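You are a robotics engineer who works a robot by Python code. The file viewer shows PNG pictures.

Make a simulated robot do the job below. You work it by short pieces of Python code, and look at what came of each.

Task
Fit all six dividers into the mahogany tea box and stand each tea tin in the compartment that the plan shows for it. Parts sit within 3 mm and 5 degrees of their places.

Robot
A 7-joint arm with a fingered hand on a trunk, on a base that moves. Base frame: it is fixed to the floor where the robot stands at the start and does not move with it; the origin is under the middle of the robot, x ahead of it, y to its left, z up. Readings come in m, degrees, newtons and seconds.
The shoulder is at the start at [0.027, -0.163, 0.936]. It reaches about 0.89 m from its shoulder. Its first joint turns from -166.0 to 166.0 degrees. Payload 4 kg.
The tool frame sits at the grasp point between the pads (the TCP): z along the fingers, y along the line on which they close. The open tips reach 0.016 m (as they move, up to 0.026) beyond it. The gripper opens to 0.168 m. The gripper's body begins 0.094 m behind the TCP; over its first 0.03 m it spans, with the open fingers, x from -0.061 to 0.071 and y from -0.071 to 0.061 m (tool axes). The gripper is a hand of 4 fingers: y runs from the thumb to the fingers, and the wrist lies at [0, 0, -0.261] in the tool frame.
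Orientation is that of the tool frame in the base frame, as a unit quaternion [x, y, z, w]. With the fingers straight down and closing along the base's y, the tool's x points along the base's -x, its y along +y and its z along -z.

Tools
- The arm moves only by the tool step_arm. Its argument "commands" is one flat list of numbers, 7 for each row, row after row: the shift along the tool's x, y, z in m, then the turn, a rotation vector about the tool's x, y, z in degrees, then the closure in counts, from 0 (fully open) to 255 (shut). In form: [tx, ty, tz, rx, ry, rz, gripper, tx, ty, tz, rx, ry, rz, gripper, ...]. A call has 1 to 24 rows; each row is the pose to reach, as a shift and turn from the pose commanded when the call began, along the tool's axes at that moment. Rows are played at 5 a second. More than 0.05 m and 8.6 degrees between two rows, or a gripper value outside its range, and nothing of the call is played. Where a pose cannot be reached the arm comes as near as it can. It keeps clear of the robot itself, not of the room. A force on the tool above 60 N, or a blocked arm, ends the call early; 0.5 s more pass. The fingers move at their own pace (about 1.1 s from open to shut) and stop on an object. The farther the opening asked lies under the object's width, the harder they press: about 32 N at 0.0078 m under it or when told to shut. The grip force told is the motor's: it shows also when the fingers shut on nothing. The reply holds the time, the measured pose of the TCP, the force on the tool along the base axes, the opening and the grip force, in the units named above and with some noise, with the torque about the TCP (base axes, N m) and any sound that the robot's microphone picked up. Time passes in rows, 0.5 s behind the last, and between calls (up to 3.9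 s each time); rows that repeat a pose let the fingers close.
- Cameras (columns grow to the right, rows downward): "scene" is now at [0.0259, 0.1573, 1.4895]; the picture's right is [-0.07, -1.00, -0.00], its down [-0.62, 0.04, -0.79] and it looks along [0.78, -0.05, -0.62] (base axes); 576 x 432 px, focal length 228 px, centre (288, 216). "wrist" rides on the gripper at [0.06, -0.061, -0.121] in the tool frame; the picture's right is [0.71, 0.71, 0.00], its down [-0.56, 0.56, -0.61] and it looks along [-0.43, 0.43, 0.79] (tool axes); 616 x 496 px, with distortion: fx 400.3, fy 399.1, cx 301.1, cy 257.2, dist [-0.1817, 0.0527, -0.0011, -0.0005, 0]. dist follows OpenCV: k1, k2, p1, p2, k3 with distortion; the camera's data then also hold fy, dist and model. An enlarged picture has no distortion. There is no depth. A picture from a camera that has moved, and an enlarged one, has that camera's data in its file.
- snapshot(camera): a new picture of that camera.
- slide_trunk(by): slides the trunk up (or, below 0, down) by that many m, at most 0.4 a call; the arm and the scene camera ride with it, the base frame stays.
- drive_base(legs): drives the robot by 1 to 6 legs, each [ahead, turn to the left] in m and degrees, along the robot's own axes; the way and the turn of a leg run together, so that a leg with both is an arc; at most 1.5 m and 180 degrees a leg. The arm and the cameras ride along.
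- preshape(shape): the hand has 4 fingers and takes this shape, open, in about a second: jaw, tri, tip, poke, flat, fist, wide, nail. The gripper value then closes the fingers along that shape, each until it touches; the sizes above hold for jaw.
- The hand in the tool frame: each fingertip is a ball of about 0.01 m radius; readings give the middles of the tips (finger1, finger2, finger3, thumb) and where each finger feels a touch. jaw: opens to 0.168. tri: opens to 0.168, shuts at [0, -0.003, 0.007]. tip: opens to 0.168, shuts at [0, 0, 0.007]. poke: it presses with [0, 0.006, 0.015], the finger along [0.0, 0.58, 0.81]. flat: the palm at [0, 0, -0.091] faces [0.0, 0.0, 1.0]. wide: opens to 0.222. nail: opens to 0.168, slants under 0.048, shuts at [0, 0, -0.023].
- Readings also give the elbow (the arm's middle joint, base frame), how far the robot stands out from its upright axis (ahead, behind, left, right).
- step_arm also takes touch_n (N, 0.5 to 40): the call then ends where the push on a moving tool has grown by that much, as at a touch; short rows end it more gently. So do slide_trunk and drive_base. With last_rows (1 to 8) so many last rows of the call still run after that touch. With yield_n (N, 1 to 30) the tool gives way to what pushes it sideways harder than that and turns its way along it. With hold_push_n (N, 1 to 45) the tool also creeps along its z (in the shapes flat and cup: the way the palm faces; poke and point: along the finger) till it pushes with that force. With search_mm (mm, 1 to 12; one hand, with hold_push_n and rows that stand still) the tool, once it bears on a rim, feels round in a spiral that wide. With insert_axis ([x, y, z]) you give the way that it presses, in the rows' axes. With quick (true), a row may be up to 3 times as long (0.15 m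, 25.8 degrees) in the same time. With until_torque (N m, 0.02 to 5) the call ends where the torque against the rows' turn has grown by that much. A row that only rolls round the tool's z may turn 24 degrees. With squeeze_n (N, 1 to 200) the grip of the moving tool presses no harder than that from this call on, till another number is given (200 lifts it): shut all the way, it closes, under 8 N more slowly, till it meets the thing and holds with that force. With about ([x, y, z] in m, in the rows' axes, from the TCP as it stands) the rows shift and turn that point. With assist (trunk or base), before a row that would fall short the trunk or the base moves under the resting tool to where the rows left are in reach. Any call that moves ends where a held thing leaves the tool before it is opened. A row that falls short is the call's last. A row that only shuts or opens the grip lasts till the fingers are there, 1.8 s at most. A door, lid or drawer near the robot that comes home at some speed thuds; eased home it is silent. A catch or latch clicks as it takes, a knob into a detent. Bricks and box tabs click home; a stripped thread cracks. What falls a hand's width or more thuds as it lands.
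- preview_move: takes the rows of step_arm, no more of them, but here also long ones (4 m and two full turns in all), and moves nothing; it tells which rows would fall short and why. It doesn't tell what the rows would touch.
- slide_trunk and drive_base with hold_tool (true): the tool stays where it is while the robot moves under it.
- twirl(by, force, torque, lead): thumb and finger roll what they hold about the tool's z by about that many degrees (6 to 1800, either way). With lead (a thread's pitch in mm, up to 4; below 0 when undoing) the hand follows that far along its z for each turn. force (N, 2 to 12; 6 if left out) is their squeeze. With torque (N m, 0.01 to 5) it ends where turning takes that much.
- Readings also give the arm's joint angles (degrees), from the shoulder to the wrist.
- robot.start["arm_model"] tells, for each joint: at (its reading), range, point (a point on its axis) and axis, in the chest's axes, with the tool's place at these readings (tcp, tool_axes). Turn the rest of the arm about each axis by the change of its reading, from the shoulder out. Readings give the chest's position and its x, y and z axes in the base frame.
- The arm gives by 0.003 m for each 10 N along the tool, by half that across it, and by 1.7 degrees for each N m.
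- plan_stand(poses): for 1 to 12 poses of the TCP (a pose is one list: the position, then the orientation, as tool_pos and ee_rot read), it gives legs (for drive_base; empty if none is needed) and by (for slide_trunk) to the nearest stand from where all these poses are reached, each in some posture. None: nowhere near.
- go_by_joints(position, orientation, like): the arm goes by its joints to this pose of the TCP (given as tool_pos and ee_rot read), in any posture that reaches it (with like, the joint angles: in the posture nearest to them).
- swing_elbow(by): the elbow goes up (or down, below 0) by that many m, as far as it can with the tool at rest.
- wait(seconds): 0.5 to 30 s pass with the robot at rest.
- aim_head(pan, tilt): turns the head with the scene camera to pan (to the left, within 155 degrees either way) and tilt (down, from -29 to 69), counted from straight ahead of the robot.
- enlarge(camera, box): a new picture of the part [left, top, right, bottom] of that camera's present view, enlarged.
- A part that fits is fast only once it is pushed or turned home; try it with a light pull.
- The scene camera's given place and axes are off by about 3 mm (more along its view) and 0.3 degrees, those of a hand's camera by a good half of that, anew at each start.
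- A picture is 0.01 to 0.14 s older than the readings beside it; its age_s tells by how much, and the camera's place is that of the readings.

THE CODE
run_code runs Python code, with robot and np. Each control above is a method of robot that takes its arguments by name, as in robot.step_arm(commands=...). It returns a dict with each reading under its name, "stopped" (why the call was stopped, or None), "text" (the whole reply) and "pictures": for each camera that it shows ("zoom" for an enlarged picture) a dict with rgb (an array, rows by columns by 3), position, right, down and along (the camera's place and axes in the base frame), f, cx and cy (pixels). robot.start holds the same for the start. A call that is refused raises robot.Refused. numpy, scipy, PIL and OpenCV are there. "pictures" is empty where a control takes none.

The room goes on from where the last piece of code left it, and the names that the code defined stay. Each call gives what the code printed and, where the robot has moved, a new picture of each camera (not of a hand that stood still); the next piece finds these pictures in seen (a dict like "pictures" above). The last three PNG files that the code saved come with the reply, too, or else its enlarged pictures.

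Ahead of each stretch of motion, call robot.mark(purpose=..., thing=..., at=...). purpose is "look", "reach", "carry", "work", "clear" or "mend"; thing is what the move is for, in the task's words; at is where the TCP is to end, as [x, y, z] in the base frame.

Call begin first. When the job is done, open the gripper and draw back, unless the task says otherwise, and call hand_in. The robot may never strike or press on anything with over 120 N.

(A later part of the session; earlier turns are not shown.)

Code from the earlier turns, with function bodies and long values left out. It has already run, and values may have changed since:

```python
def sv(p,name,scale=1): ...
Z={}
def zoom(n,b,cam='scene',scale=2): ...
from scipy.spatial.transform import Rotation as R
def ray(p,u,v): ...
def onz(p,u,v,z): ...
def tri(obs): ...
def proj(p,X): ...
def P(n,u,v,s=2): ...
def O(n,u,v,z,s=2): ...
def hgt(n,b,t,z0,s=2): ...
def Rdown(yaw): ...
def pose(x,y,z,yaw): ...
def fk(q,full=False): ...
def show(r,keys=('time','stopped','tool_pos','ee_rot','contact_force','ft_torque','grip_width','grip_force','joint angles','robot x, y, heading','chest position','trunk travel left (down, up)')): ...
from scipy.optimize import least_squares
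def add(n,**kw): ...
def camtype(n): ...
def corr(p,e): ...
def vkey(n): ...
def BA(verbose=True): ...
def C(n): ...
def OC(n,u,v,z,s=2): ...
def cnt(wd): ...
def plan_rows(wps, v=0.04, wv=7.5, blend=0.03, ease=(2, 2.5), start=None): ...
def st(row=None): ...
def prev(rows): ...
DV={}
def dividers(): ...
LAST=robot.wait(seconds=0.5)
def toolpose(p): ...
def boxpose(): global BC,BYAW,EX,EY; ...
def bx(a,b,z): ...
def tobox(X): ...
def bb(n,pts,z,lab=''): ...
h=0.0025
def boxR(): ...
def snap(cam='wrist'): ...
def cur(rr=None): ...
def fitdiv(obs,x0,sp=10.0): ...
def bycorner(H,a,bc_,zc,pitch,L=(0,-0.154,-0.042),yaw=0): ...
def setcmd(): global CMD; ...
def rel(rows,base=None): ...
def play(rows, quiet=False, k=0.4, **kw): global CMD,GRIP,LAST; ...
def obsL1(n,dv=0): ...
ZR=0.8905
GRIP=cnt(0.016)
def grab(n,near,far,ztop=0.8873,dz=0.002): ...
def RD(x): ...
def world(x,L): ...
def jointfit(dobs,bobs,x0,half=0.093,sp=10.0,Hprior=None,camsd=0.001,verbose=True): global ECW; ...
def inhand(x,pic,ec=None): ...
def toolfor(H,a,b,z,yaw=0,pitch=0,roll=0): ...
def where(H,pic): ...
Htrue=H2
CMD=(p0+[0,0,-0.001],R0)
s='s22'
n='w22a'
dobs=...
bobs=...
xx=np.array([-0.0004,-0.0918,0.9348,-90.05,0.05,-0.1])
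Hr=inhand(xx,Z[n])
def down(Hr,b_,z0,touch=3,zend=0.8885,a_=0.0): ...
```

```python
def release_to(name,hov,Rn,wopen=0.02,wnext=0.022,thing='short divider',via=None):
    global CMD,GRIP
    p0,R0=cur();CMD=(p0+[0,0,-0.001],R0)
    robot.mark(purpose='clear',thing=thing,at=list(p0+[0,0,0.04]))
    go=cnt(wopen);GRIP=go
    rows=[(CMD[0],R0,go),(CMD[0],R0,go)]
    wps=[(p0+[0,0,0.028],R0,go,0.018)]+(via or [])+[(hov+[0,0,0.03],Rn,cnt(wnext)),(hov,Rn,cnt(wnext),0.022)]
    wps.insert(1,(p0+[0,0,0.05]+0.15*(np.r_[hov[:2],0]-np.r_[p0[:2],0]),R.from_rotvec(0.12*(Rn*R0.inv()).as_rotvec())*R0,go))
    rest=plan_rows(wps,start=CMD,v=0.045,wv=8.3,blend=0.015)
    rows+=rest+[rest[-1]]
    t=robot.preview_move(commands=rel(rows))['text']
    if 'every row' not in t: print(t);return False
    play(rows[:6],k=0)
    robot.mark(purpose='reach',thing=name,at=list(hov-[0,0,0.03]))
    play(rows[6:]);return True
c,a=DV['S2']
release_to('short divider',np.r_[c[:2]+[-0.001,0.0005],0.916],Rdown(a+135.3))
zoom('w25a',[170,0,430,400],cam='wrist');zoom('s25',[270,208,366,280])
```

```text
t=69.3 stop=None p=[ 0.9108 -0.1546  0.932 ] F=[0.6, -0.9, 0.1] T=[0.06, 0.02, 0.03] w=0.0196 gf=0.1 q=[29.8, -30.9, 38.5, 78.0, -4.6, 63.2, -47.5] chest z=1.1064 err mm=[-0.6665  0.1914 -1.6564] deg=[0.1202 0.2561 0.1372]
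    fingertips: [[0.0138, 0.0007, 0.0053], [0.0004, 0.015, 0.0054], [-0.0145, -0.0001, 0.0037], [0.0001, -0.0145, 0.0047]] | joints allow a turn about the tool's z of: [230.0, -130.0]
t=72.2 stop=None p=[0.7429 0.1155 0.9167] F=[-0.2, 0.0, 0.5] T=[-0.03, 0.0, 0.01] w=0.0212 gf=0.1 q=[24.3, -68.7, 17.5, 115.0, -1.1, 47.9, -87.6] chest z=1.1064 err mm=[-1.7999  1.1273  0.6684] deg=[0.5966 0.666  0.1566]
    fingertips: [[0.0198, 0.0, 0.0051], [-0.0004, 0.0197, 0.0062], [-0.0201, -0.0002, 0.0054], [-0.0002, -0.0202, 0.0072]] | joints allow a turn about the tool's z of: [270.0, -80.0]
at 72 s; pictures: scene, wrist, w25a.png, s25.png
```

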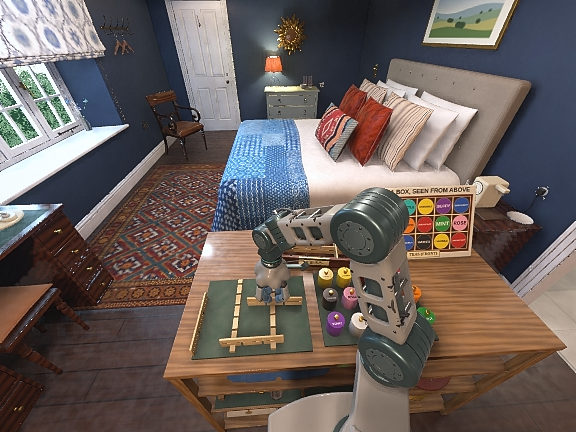

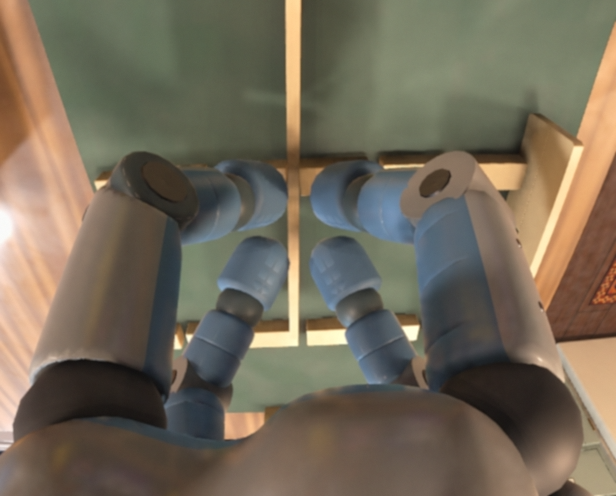

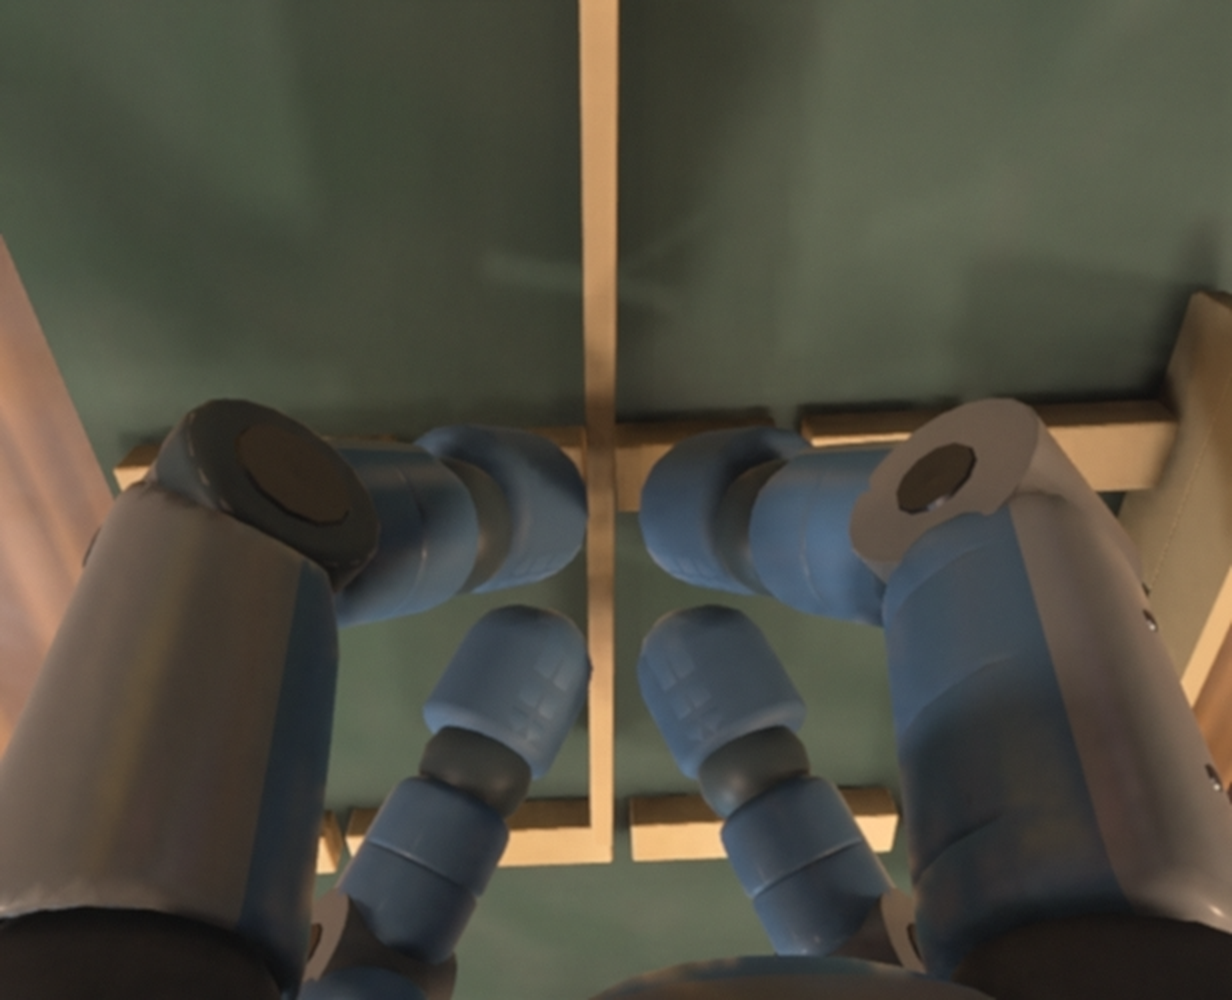

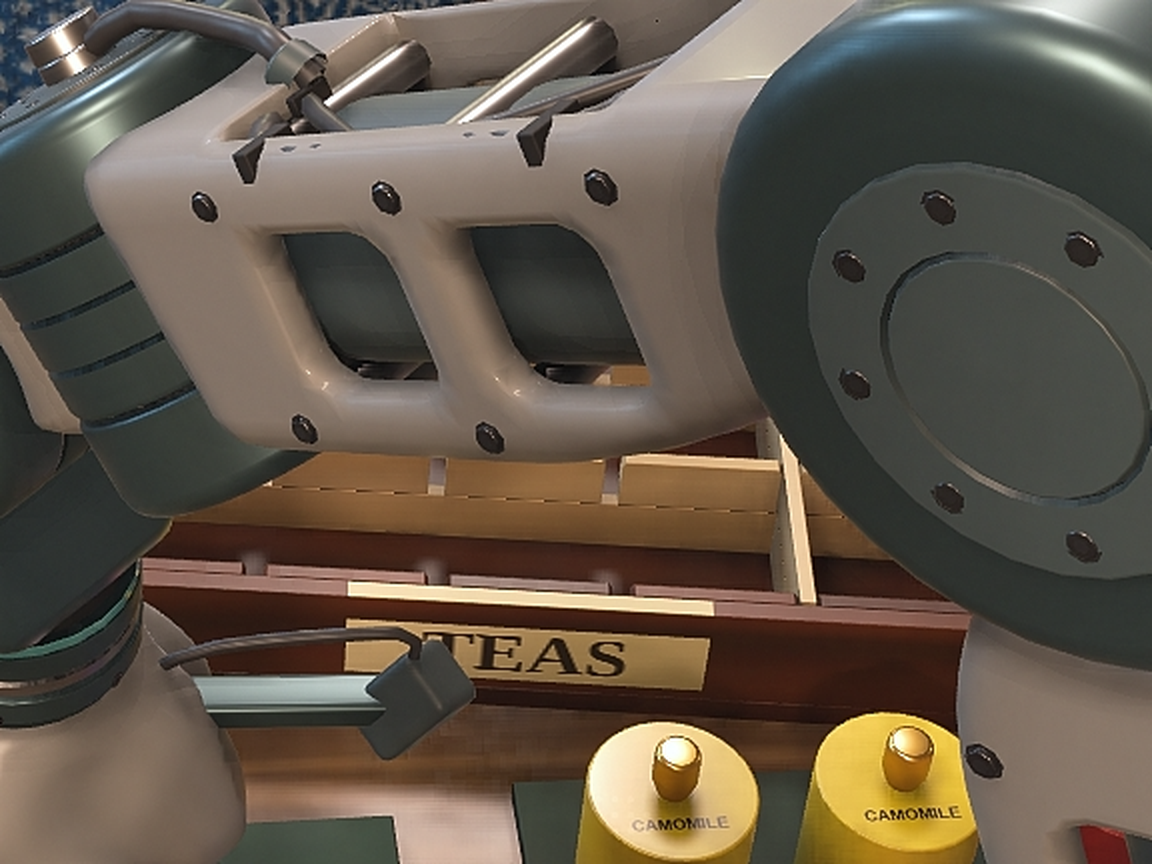

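```python
BC0=BC.copy();BYAW0=BYAW;EX0=EX.copy();EY0=EY.copy()
def setbox(obs):
    # obs: (pic,u,v,a,b) rim points; refit the box's x,y,yaw
    global BC,BYAW,EX,EY
    Xs=np.array([OC(n,u,v,ZR)[:2] for n,u,v,a_,b_ in obs]);Ls=np.array([[o[3],o[4]] for o in obs])/1000
    def res(y):
        c_,s_=np.cos(np.radians(y[2])),np.sin(np.radians(y[2]));return ((Ls@np.array([[c_,s_],[-s_,c_]])+y[:2]-Xs)*1000).ravel()
    s=least_squares(res,[BC[0],BC[1],BYAW],loss='soft_l1');BC=np.r_[s.x[:2],ZR];BYAW=s.x[2]
    EX=np.array([np.cos(np.radians(BYAW)),np.sin(np.radians(BYAW)),0]);EY=np.array([-EX[1],EX[0],0])
    print('box',BC,BYAW,'moved mm',(BC-BC0)*1000,'res',np.round(res(s.x),1))
bb('bx',[(416,575),(779,587),(415,588),(780,600)],ZR,'strip before')
setbox([('s25',349,583,-94.4,60),('s25',714,601,-94.4,-60),('s25',348,596,-100.6,60),('s25',714,615,-100.6,-60),('s25',243,576,-94,95.55),('s25',267,578,-94,87.45),('s25',427,585,-94,34.55),('s25',450,586,-94,26.45),('s25',610,594,-94,-26.45),('s25',633,595,-94,-34.55)])
bb('s25',[(808,602),(790,462),(625,458),(778,465),(603,459)],ZR,'dividers')
zoom('s25b',[316,236,348,264])
```

```text
strip before bx (-95.5,59.8) (-95.4,-60.4) (-101.3,60.2) (-101.1,-60.1)
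box [ 0.9713 -0.1018  0.8905] -17.622491551707764 moved mm [-0.9678 21.1703  0.0523] res [ 0.3 -0.1  0.4  0.3 -0.2 -0.1  0.1 -0.1 -0.   0.2  0.3  0.   0.   0.4 -0.2 -0.  -0.2 -0.1 -0.4 -0.6]
dividers s25 (-93.1,-91.3) (-29.0,-91.5) (-30.8,-34.3) (-30.7,-87.2) (-31.7,-26.7)
at 72 s; pictures: s25b.png
```

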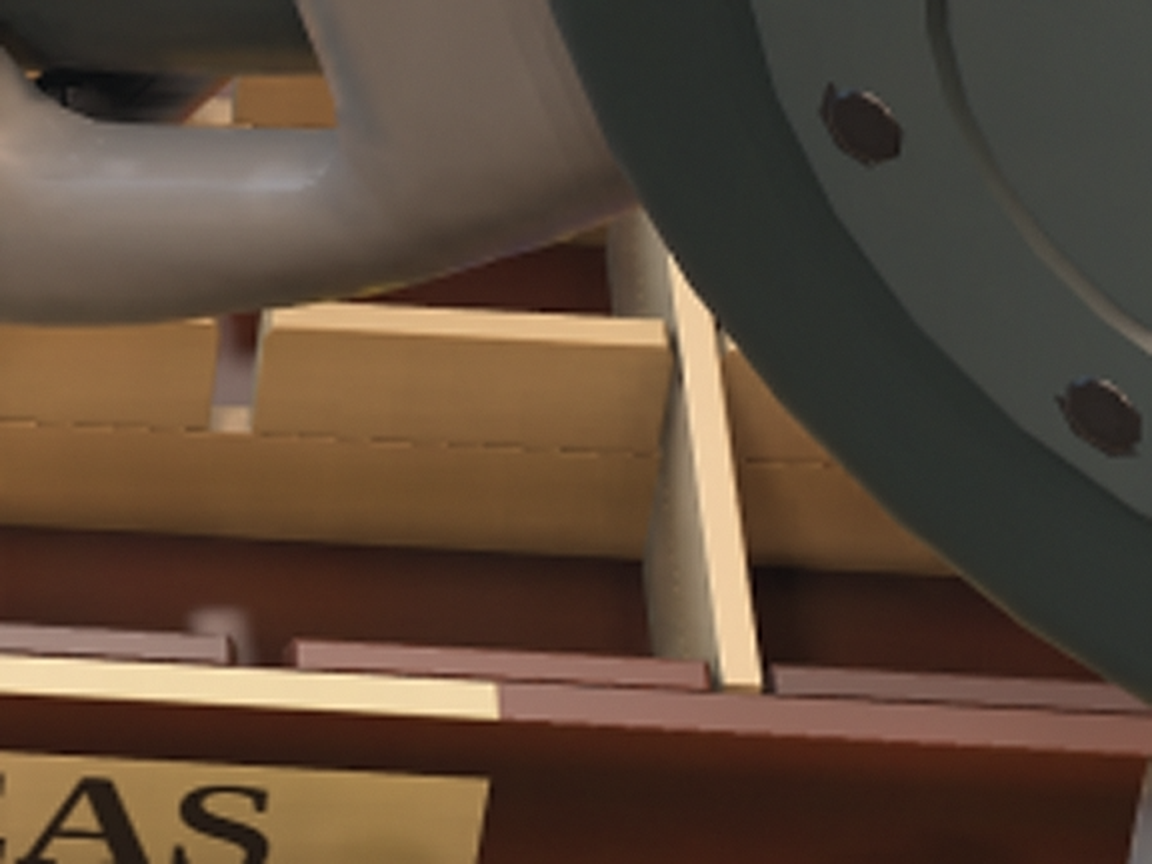

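```python
print(DV['S2'])
GH=cnt(0.006)
def grab(n,near,far,ztop=0.8873,dz=-0.0012):
    A=OC(n,*near,ztop);B=OC(n,*far,ztop);u_=(B-A)/np.linalg.norm(B-A);cc=B-u_*0.0925
    ang=np.degrees(np.arctan2(-u_[1],-u_[0]));print('centre',cc,'angle',ang)
    setcmd()
    tg=np.r_[cc[:2],ztop+dz];Rg=Rdown(ang+135+0.3)
    rows=plan_rows([(tg+[0,0,0.016],Rg,GRIP),(tg,Rg,cnt(0.018))],v=0.012,blend=0.005,start=CMD)
    rows+=[(tg,Rg,cnt(0.012)),(tg,Rg,GH),(tg,Rg,GH)]
    return rows
rows=grab('w25a',(599,2),(602,861))
if 'every row' in prev(rows):
    play(rows,squeeze_n=16)
    zoom('w26a',[170,0,430,400],cam='wrist');zoom('s26',[232,270,312,330])
```

```text
(array([0.7457, 0.1139, 0.8866]), np.float64(-102.9459584843091))
centre [0.7458 0.1203 0.8873] angle -102.87019408100618
7 rows: every row is in reach
fingertips at the last pose, as now bent (base frame): [[0.73, 0.108, 0.881], [0.737, 0.136, 0.881], [0.764, 0.129, 0.881], [0.758, 0.102, 0.88]]
t=74.0 stop=None p=[0.7464 0.1197 0.8882] F=[0.5, 0.3, 0.4] T=[0.04, -0.02, 0.0] w=0.0196 gf=16.2 q=[25.9, -71.8, 22.9, 114.0, 0.2, 43.2, -87.0] chest z=1.1065 err mm=[ 0.6336 -0.5803  2.0614] deg=[-0.1075 -0.0531  0.0265]
    mean force: [-0.02, 0.55, 0.56] | fingertips: [[0.0125, -0.0004, 0.004], [-0.0003, 0.0124, 0.0035], [-0.0132, -0.0001, 0.0041], [-0.0003, -0.0129, 0.0048]] | touch: [[0.0082, -0.0038, 0.0026], [-0.0038, 0.0078, 0.003], [-0.0084, 0.0052, 0.0045], [0.0052, -0.0087, 0.004]] | joints allow a turn about the tool's z of: [260.0, -80.0]
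at 74 s; pictures: scene, wrist, w26a.png, s26.png
```

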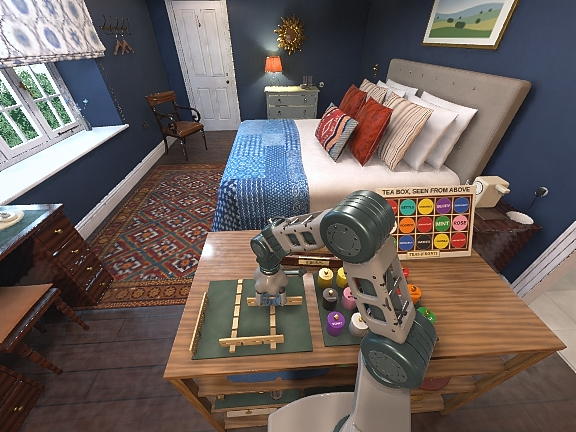

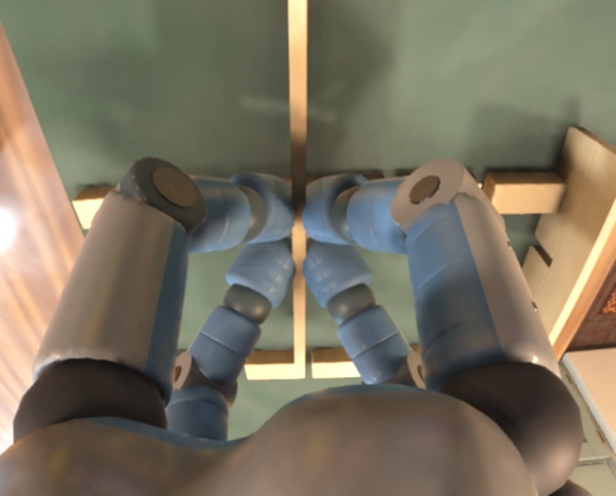

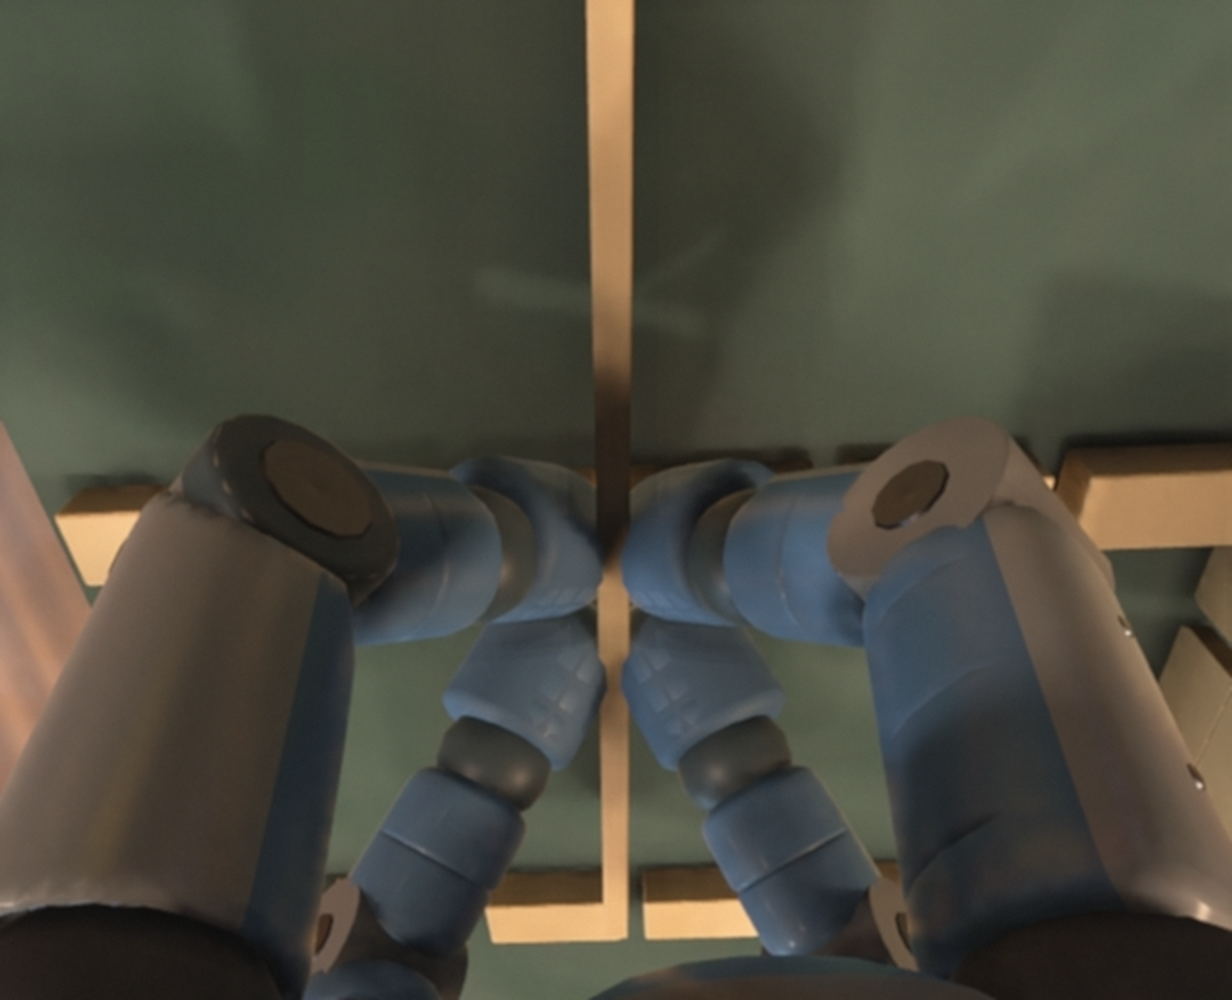

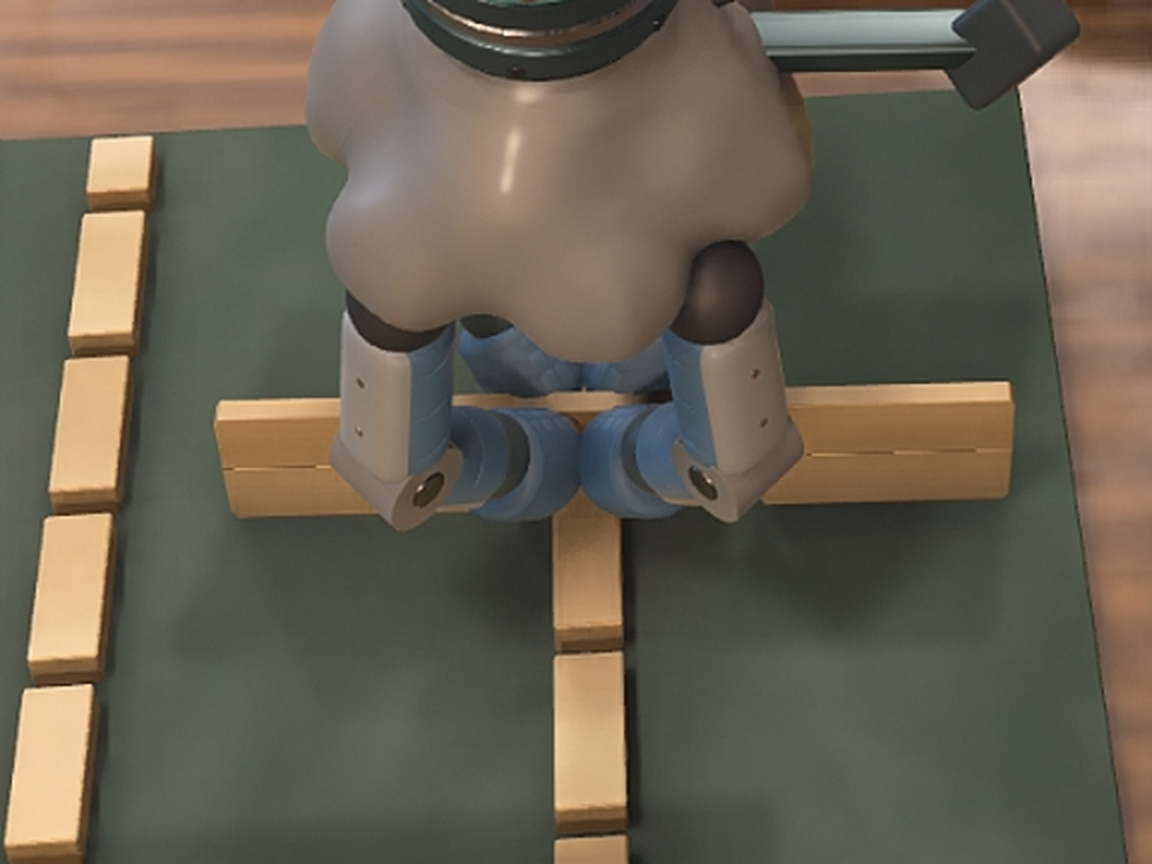

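```python
n='w26a';s='s26'
dobs=[(n,(h,None,0),585,2),(n,(-h,None,0),634,2),(n,(h,None,0),595,400),(n,(-h,None,0),631,400),(n,(h,None,0),602,860),(n,(-h,None,0),628,860),
(s,(0,0.0925,0),218,410),(s,(0,-0.0925,0),1010,392),(s,(-h,0.092,-0.042),236,517),(s,(-h,-0.092,-0.042),1005,497),(s,(-h,0.093,-0.021),222,468),(s,(-h,-0.093,-0.021),1011,450)]
x0=tobox(cur()[0]);x26=jointfit(dobs,[],[x0[0],x0[1],x0[2]+0.001,5,0,0],camsd=0.0006)
H=inhand(x26,Z[n],ECW);print(H[0],H[1].as_euler('xyz',degrees=True))
print(proj(C(n),world(x26,(0,0.0925,0)))*2)
```

```text
a,b,z mm [-281.851   136.5225  890.4225] yaw,pitch,roll [ 5.3134  0.0285 -0.3427] sd [0.6247 0.8126 1.2934 0.1003 0.2429 0.5424]
 res [-0.9  0.3  0.7  0.1 -0.7  0.2 -0.6 -0.4  0.3 -0.8  1.  -0.3 -1.3  0.7  1.   0.4 -0.5 -0.   0.  -0.3  1.  -0.1  0.1  0.   0.3 -0.  -0.  -0.7  0.7  0.7  0.
  0.1]
  corner (0, 0.093, -0.042) [-290.2149  229.1669  848.4694]
  corner (0, -0.093, -0.042) [-272.9908   43.9661  848.377 ]
[ 0.0048 -0.0043 -0.0023] [-179.8768    0.2831 -135.2193]
[[618.8957 944.6546]]
at 74 s; pictures: none, as the robot has not moved
```

```python
robot.mark(purpose='mend',thing='short divider',at=list(world(x26,(0,0,0))))
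setcmd();p0,R0=CMD
tg=p0+R0.apply([0.0046,-0.0046,0]);tg[2]=0.8872
go=cnt(0.024)
rows=[(p0,R0,go),(tg,R0,go),(tg,R0,cnt(0.016)),(tg,R0,cnt(0.011)),(tg,R0,GH),(tg,R0,GH)]
play(rows)
ft=np.array(LAST['fingertips']);rr=np.linalg.norm(ft[:,:2],axis=1);print(rr)
if LAST.get('touch') is not None and rr.mean()>0.0108:
    robot.mark(purpose='carry',thing='short divider',at=list(bx(0,-0.0305,0.887)))
    p0,R0=CMD
    play(plan_rows([(p0+[0,0,0.018],R0,GH,0.012),(p0+[0,0,0.065],R0,GH,0.03)],blend=0.01,start=CMD))
zoom('w27a',[170,0,430,400],cam='wrist');zoom('s27',[232,258,312,318])
```

```text
t=75.6 stop=None p=[0.7438 0.1138 0.8863] F=[-0.6, -0.6, 0.5] T=[0.0, 0.03, -0.02] w=0.0197 gf=15.9 q=[26.6, -71.9, 22.7, 114.9, 0.2, 42.6, -87.5] chest z=1.1065 err mm=[-1.1801  0.5024 -0.8857] deg=[-0.0113  0.0942 -0.0731]
    mean force: [0.4, -0.53, 0.44] | fingertips: [[0.0127, -0.0001, 0.0024], [-0.0002, 0.0135, 0.0037], [-0.0132, -0.0001, 0.0041], [-0.0003, -0.0139, 0.0042]] | touch: [[0.0079, -0.0039, 0.0027], [-0.0037, 0.0088, 0.0043], [-0.009, 0.0057, 0.0035], [0.0048, -0.0086, 0.0037]] | joints allow a turn about the tool's z of: [260.0, -80.0]
[0.0127 0.0135 0.0132 0.0139]
t=77.0 stop=None p=[0.7445 0.1131 0.9519] F=[-0.6, -0.2, -0.6] T=[0.0, 0.01, -0.02] w=0.0197 gf=16.4 q=[25.7, -70.8, 14.1, 111.9, 0.3, 54.1, -87.8] chest z=1.1065 err mm=[-0.0584 -0.486   0.069 ] deg=[ 0.0409 -0.0392 -0.0076]
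    fingertips: [[0.0115, 0.001, 0.0031], [-0.0002, 0.0135, 0.0037], [-0.0132, -0.0001, 0.0041], [-0.0003, -0.0139, 0.0042]] | touch: [[0.0077, -0.0045, 0.0035], [-0.0036, 0.0082, 0.004], [-0.0092, 0.0059, 0.0043], [0.0054, -0.0084, 0.0037]] | joints allow a turn about the tool's z of: [270.0, -80.0]
at 77 s; pictures: scene, wrist, w27a.png, s27.png
```

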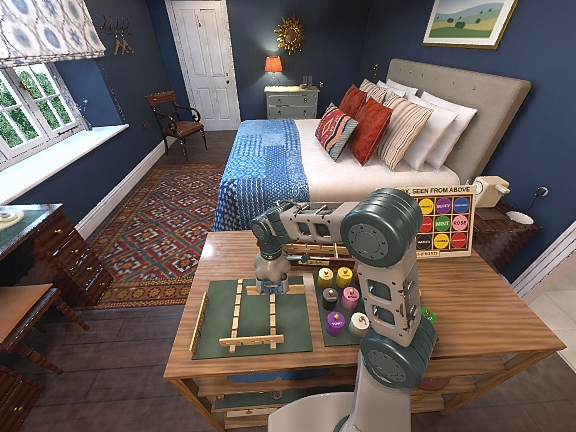

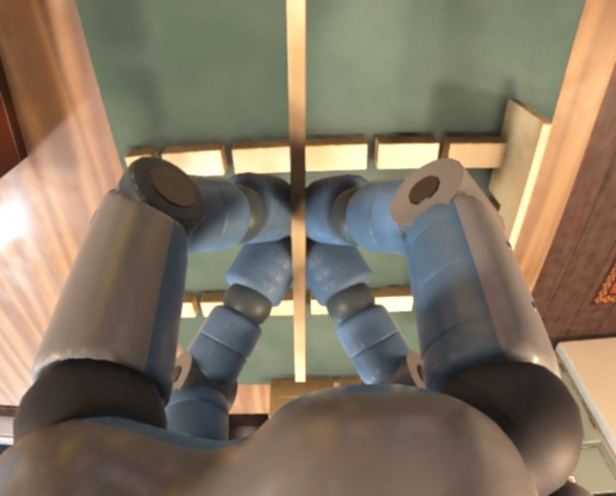

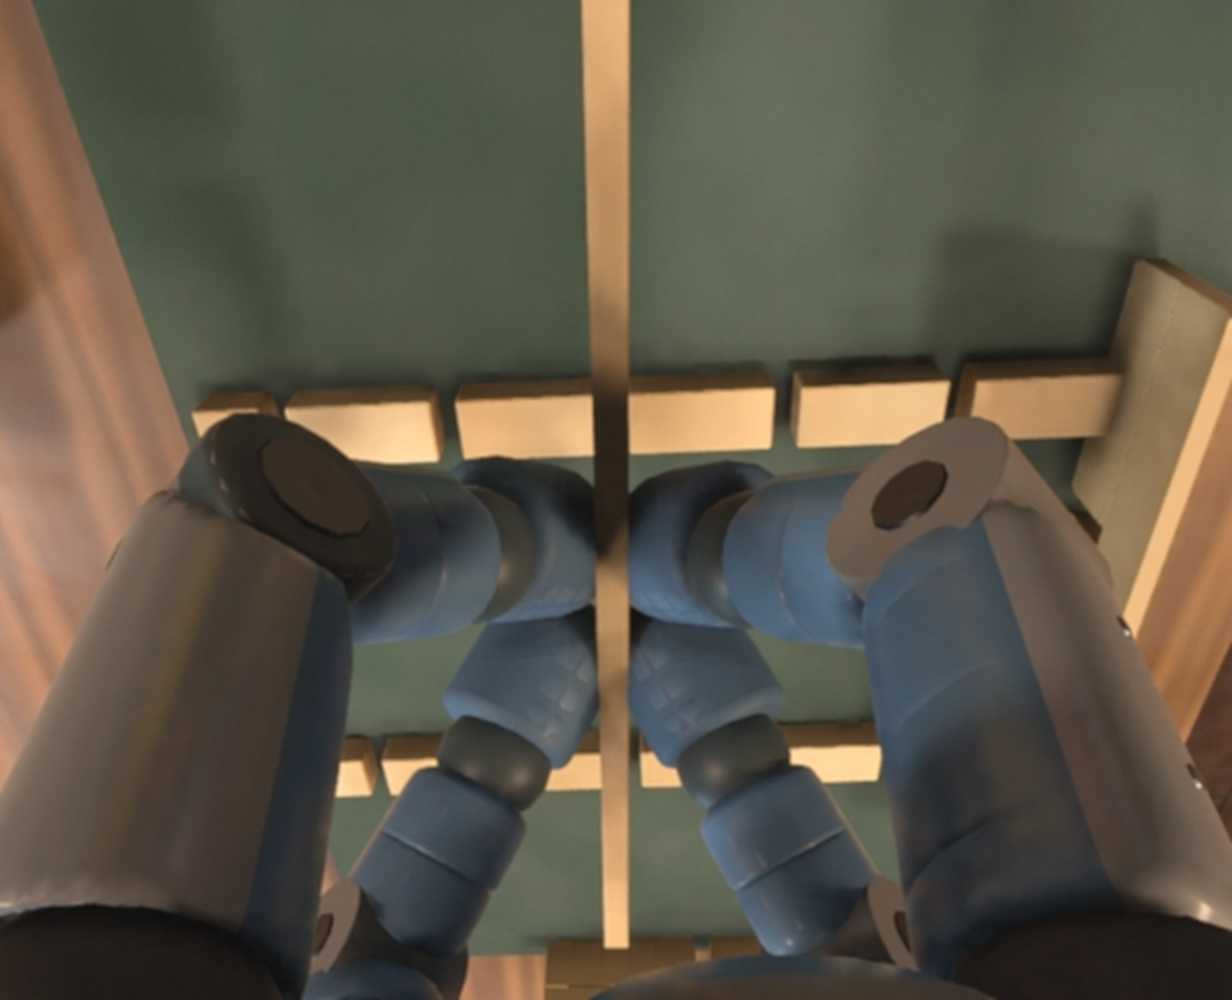

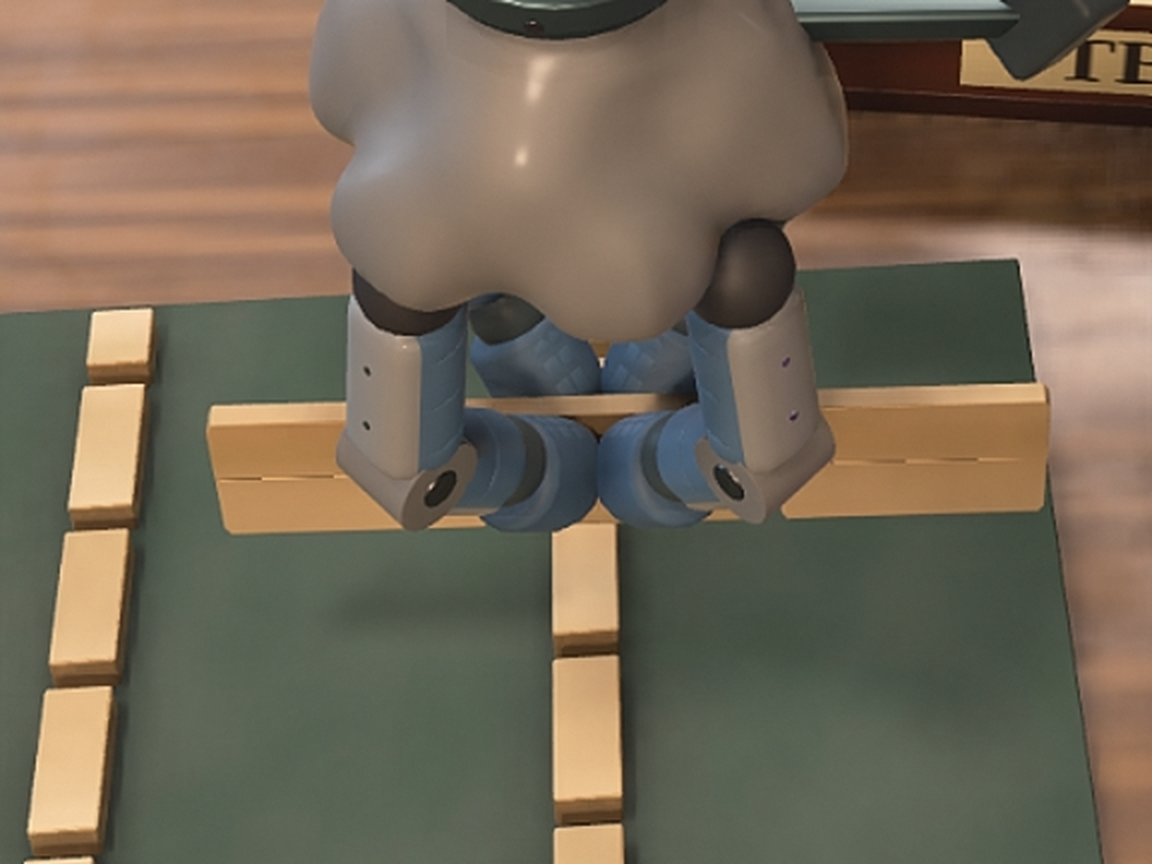

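```python
n='w27a';s='s27'
dobs=[(n,(h,0.0925,0),605,947),(n,(-h,0.0925,0),629,947),(n,(h,None,0),580,2),(n,(-h,None,0),630,2),(n,(h,None,0),592,400),(n,(-h,None,0),629,400),
(s,(0,0.0925,0),210,415),(s,(0,-0.0925,0),1045,393),(s,(-h,0.092,-0.042),229,533),(s,(-h,-0.092,-0.042),1041,512),(s,(-h,0.093,-0.021),216,479),(s,(-h,-0.093,-0.021),1047,458)]
x0=tobox(cur()[0]);x27=jointfit(dobs,[],[x0[0],x0[1],x0[2]+0.003,5,0,0],camsd=0.0006)
H=inhand(x27,Z[n],ECW);print(H[0],H[1].as_euler('xyz',degrees=True))
def carry_short(b_,via):
    pt,Rt=toolfor(H,0.0015,b_-0.0015,ZR+0.042+0.005,-90)
    Rm=R.from_rotvec(0.5*(Rt*CMD[1].inv()).as_rotvec())*CMD[1]
    rows=plan_rows([(via,Rm,GH),(pt+[0,0,0.016],Rt,GH),(pt,Rt,GH,0.01)],v=0.04,wv=8.2,blend=0.02,start=CMD)
    rows+=[rows[-1]]
    if 'every row' in prev(rows):
        play(rows);where(H,snap())
carry_short(-0.0305,np.array([0.86,0.02,0.975]))
zoom('w28a',[100,0,500,400],cam='wrist');zoom('s28',[272,208,368,280]);zoom('s28b',[296,212,348,272])
```

```text
a,b,z mm [-281.2237  130.3811  954.9094] yaw,pitch,roll [ 5.5166 -0.024  -0.0018] sd [0.5406 0.7776 0.8075 0.0927 0.2192 0.5339]
 res [ 0.6  0.2 -0.6  0.  -1.1  0.6  0.2  0.1 -0.1 -0.4  0.8 -0.2  1.6  0.3 -2.1 -0.   0.6  0.5 -0.8 -0.  -0.  -0.   0.4  0.6 -0.1 -0.3  0.   0.1  0.4  0.   0.6
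  0.1  0.3 -0.2]
  corner (0, 0.093, -0.042) [-290.1612  222.9329  912.8704]
  corner (0, -0.093, -0.042) [-272.2802   37.7944  912.9484]
[ 0.0043 -0.0041 -0.0027] [-179.9844   -0.0597 -135.4798]
16 rows: every row is in reach
fingertips at the last pose, as now bent (base frame): [[0.964, -0.125, 0.932], [0.981, -0.13, 0.931], [0.975, -0.148, 0.931], [0.957, -0.142, 0.931]]
t=80.3 stop=None p=[ 0.9698 -0.1354  0.9347] F=[-0.3, -0.5, -0.3] T=[0.02, 0.03, -0.01] w=0.0196 gf=16.4 q=[18.0, -20.5, 48.6, 59.8, 0.0, 71.2, -34.5] chest z=1.1065 err mm=[ 1.133  -0.6074 -0.0857] deg=[ 0.0746 -0.5191 -0.0991]
    fingertips: [[0.0115, 0.001, 0.0031], [-0.0003, 0.0119, 0.0035], [-0.0132, -0.0001, 0.0041], [-0.0003, -0.0139, 0.0042]] | touch: [[0.0079, -0.0042, 0.0035], [-0.004, 0.0075, 0.0024], [-0.0084, 0.005, 0.0045], [0.0047, -0.0095, 0.004]] | joints allow a turn about the tool's z of: [210.0, -140.0]
part a,b,z [  2.7419 -32.2363 937.366 ] yaw,pitch,roll [-90.1001   0.472    0.2287]
at 80 s; pictures: scene, wrist, w28a.png, s28.png, s28b.png
```

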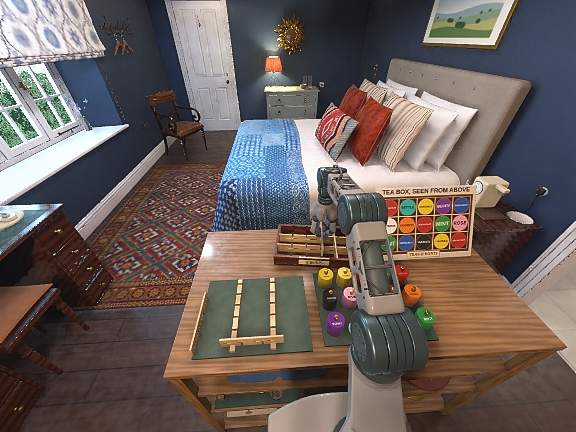

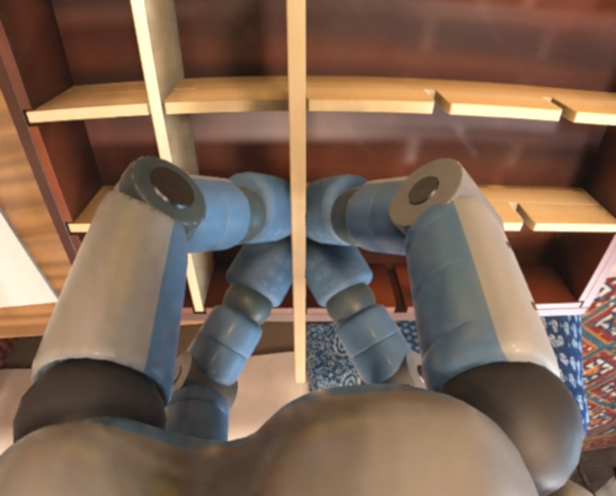

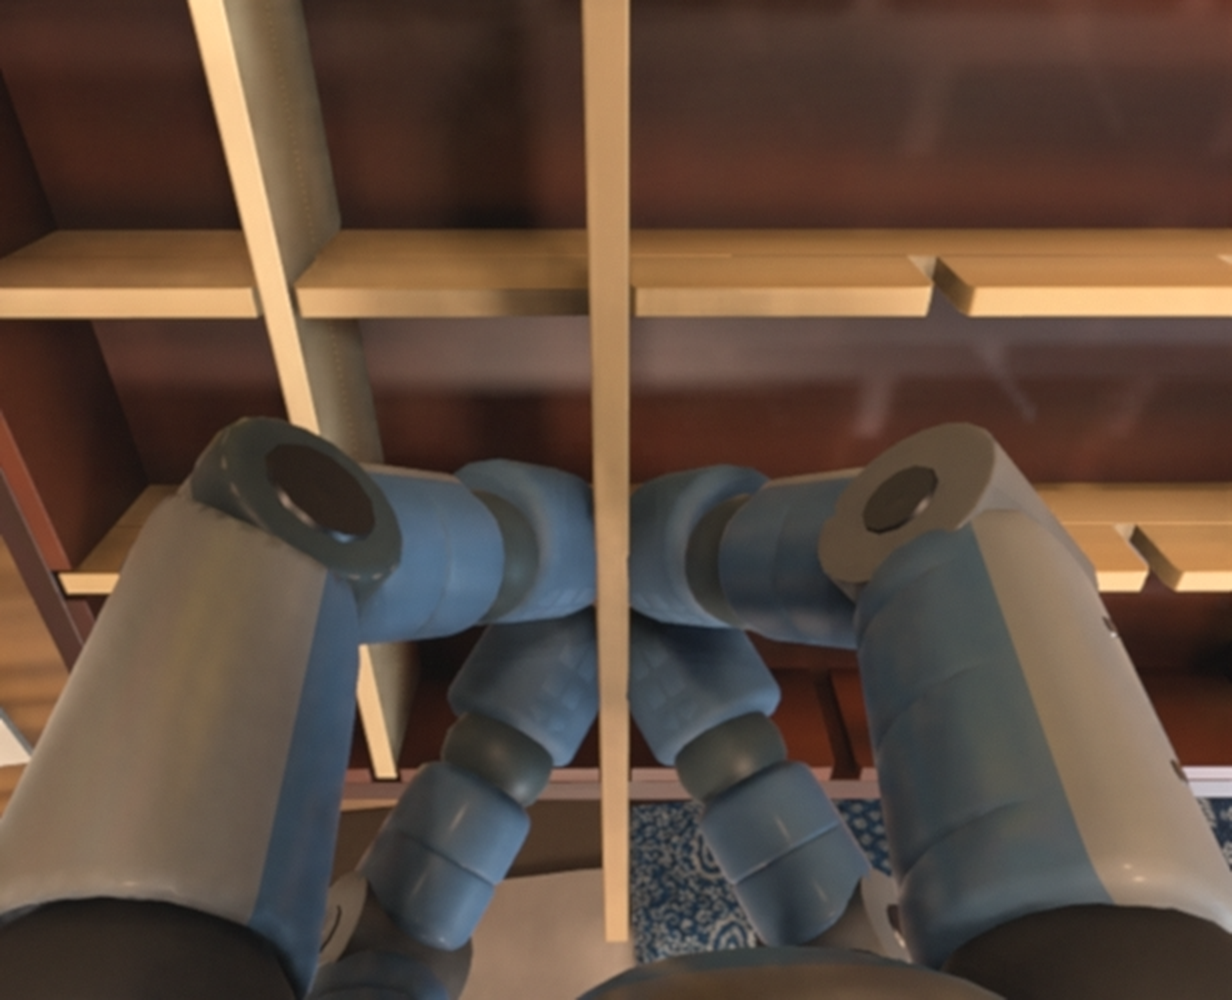

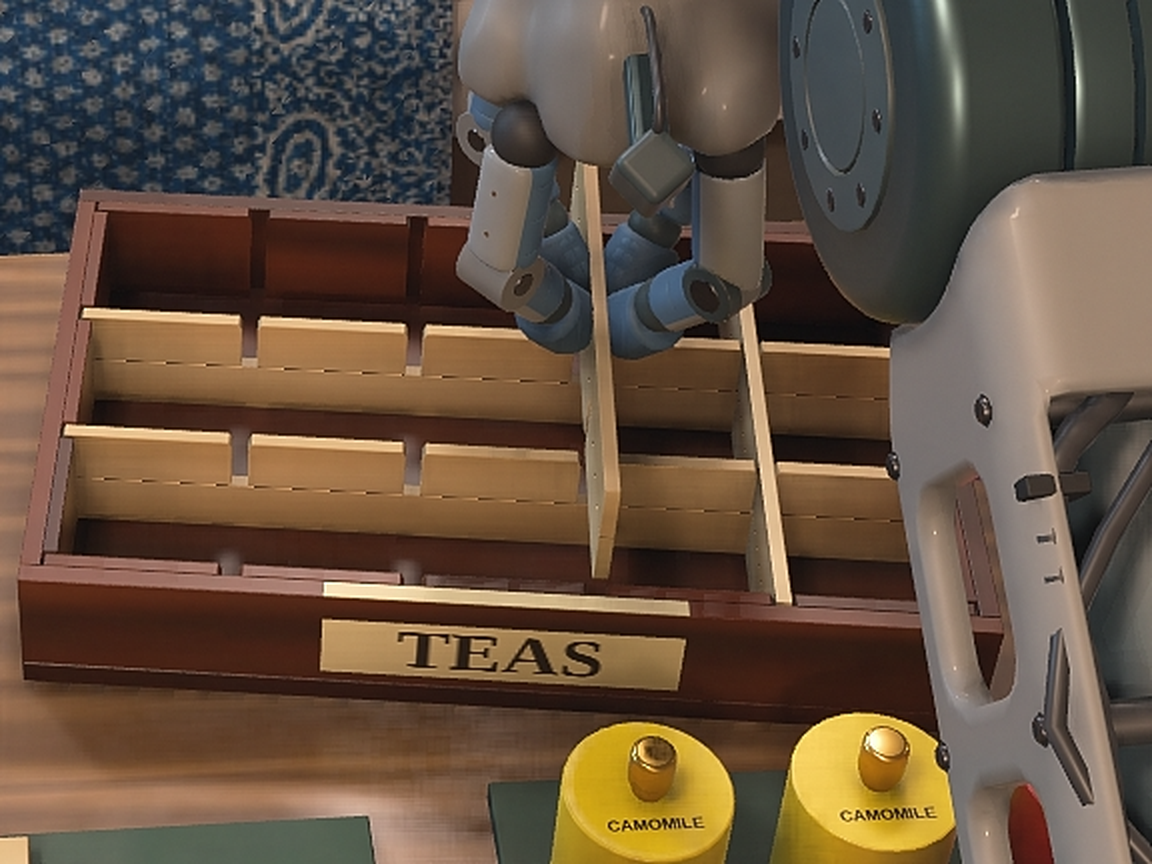

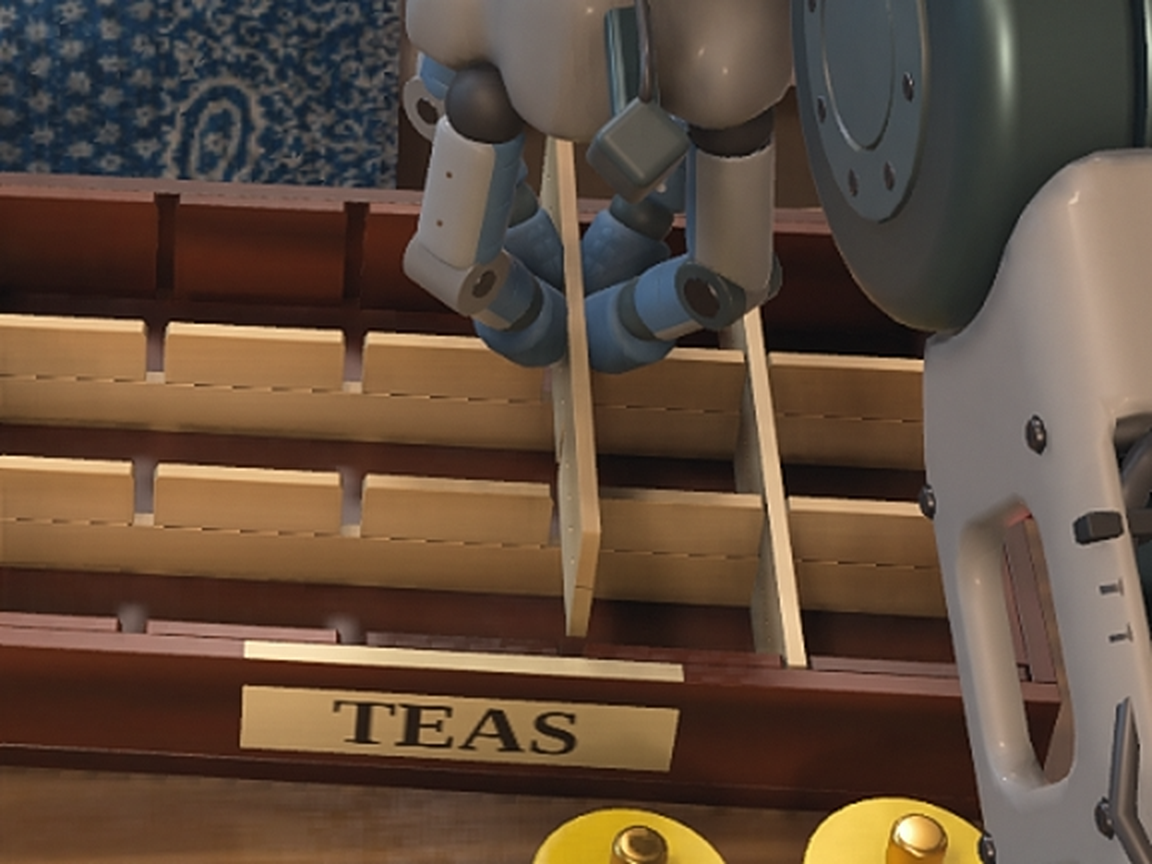

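```python
s='s28';t='s28b';n='w28a'
setbox([(s,80,189,101,162),(s,18,580,-101,162),(s,325,583,-94.4,60),(s,689,602,-94.4,-60),(s,324,596,-100.6,60),(s,690,615,-100.6,-60),(s,43,564,-94,155),(s,98,202,94,155),(s,248,209,94,95.55),(s,270,210,94,87.45),(s,406,216,94,34.55),(s,428,217,94,26.45)])
bb(s,[(66,430),(229,437),(252,438),(402,446),(425,447),(577,455),(779,466),(880,471)],ZR,'L1');bb(s,[(84,313),(239,320),(260,321),(404,328),(425,329),(760,346),(888,352)],ZR,'L2');bb(s,[(783,602),(745,312)],ZR,'S3')
bb(n,[(254,318),(301,318),(637,315),(927,316),(969,315),(1142,589),(1176,589),(375,778),(398,778),(831,780),(862,779),(640,799),(345,799),(1225,795),(58,573)],ZR)
dobs=[(n,(h,0.0925,0),605,941),(n,(-h,0.0925,0),629,941),(n,(h,None,0),582,2),(n,(-h,None,0),630,2),(n,(h,None,0),592,400),(n,(-h,None,0),629,400),
(t,(0,-0.0925,0),591,532),(t,(0,-0.092,-0.042),575,636),(t,(0,-0.093,-0.021),583,588),(t,(0,None,0),565,150),(t,(-h,None,-0.042),557,450)]
```

```text
box [ 0.9716 -0.1022  0.8905] -17.874725302538245 moved mm [-0.6846 20.7081  0.0523] res [-0.7 -0.1  0.1  0.2  0.9 -0.1  0.7 -0.1  0.3 -0.1  0.2  0.  -0.3  0.8 -0.1  0.6 -0.3 -0.5 -0.1 -0.1 -0.3 -0.4 -0.2 -0. ]
L1 s28 (-30.3,153.4) (-29.7,95.8) (-29.7,87.7) (-29.9,35.1) (-29.8,27.0) (-30.0,-25.9) (-30.5,-95.7) (-30.5,-130.4)
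L2 s28 (30.7,153.4) (30.9,95.9) (30.9,88.1) (30.8,35.1) (30.8,27.4) (30.2,-94.6) (30.2,-140.8)
S3 s28 (-93.0,-91.1) (48.2,-90.7)
 w28a (-26.1,-96.6) (-26.1,-88.1) (-26.3,-27.2) (-25.8,25.4) (-26.0,33.0) (34.2,85.8) (34.3,93.4) (92.7,-94.9) (92.7,-88.9) (94.5,25.1) (94.2,33.3) (101.4,-25.2) (100.6,-104.3) (101.2,132.1) (28.3,-153.1)
at 80 s; pictures: none, as the robot has not moved
```

```python
bobs=[(n,254,318,ZR,-28,-95.2),(n,301,318,ZR,-28,-87.3),(n,637,315,ZR,-28,-26.2),(n,927,316,ZR,-28,26.8),(n,969,315,ZR,-28,34.9),(n,1142,589,ZR,33,87.9),(n,1176,589,ZR,33,95.8),(n,831,780,ZR,94,26.45),(n,862,779,ZR,94,34.55),(n,640,799,ZR,101,None),(n,345,799,ZR,101,None),(n,1225,795,ZR,101,None),(n,386,778,ZR,None,-91.5),(n,208,0,ZR,None,-91.5),
(s,80,189,ZR,101,162),(s,18,580,ZR,-101,162),(t,245,642,ZR,-94.4,60),(t,682,665,ZR,-94.4,-60),(t,244,658,ZR,-100.6,60),(t,683,682,ZR,-100.6,-60),(t,155,193,ZR,94,95.55),(t,180,194,ZR,94,87.45),(t,344,201,ZR,94,34.55),(t,369,202,ZR,94,26.45),(t,796,666,ZR,-93.5,-91.5)]
x28=jointfit(dobs,bobs,[0,-0.0305,0.937,-90,0,0],Hprior=(H,n));print(ECW)
H2=inhand(x28,Z[n],ECW);print(H2[0],H2[1].as_euler('xyz',degrees=True),'before',H[0])
```

```text
a,b,z mm [  0.1311 -30.766  939.0919] yaw,pitch,roll [-89.865    0.8295   0.2241] sd [0.4095 0.1393 0.3864 0.0746 0.14   0.3082]
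 res [ 0.9 -0.  -1.  -0.1 -0.5  0.5 -0.4  0.2 -0.1  0.4  0.6  0.   0.3 -0.6  0.3 -0.6  0.3 -3.7  0.5 -1.  -0.4  0.2  1.5  0.6  0.9 -1.2  0.2  0.4  0.4 -0.5  0.3
  1.2 -0.9  1.7  0.1 -2.7 -0.6 -0.7  1.8  0.8  0.1  0.1 -1.  -1.4 -0.2 -1.2 -0.2 -0.7 -0.1 -1.   0.1  0.2 -0.2  0.3 -0.1  0.8  0.1  0.9  0.3  0.7  0.5  0.
  0.1 -0.3 -0.4 -0.4  0.   0.1  0.2  1.1 -1.2 -2.7 -1.  -0.1 -0.1  0.1 -0.6  0.8 -0.7  0.  -0.4]
  corner (0, 0.093, -0.042) [ 93.7287 -30.3812 898.443 ]
  corner (0, -0.093, -0.042) [-92.2513 -30.8193 895.7502]
[ 0.0011 -0.0012 -0.0027 -0.0021 -0.0003 -0.0002]
[ 0.0044 -0.004  -0.0029] [-179.7462   -0.0739 -135.4668] before [ 0.0043 -0.0041 -0.0027]
at 80 s; pictures: none, as the robot has not moved
```

```python
Hr=inhand(x28,Z[n]);setcmd()
def down(Hr,b_,z0,touch=4,zend=0.8885,a_=0.0,first=True):
    zs=list(np.linspace(z0,zend,max(2,int(np.ceil((z0-zend)/0.0048))+1))[1:])
    if first: zs=[0.9365,0.9345]+list(np.linspace(0.9345,zend,int(np.ceil((0.9345-zend)/0.0048))+1)[1:])
    play([(*toolfor(Hr,a_,b_,z,-90),GH) for z in zs],touch_n=touch);return where(Hr,snap())
y=down(Hr,-0.0305,x28[2],touch=4.5,zend=0.8995,a_=-0.0002)
zoom('s29',[296,212,348,272]);zoom('w29a',[100,0,500,400],cam='wrist')
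```

```text
t=82.8 stop=None p=[ 0.9688 -0.1355  0.894 ] F=[-0.1, 0.1, -0.3] T=[-0.01, 0.0, -0.04] w=0.0197 gf=15.5 q=[17.6, -20.4, 52.7, 60.5, 0.9, 67.5, -35.1] chest z=1.1065 err mm=[-0.7182 -0.4523 -0.9831] deg=[-0.3253  0.2898  0.134 ]
    fingertips: [[0.0117, -0.0001, 0.0042], [-0.0003, 0.0122, 0.0044], [-0.0132, -0.0001, 0.0041], [-0.0003, -0.0139, 0.0042]] | touch: [[0.0079, -0.0037, 0.0042], [-0.0039, 0.008, 0.0045], [-0.0091, 0.0044, 0.004], [0.0047, -0.0098, 0.0034]] | joints allow a turn about the tool's z of: [210.0, -140.0]
part a,b,z [ -0.734  -31.1387 898.5328] yaw,pitch,roll [-89.8666  -0.1764  -0.3983]
at 83 s; pictures: scene, wrist, s29.png, w29a.png
```

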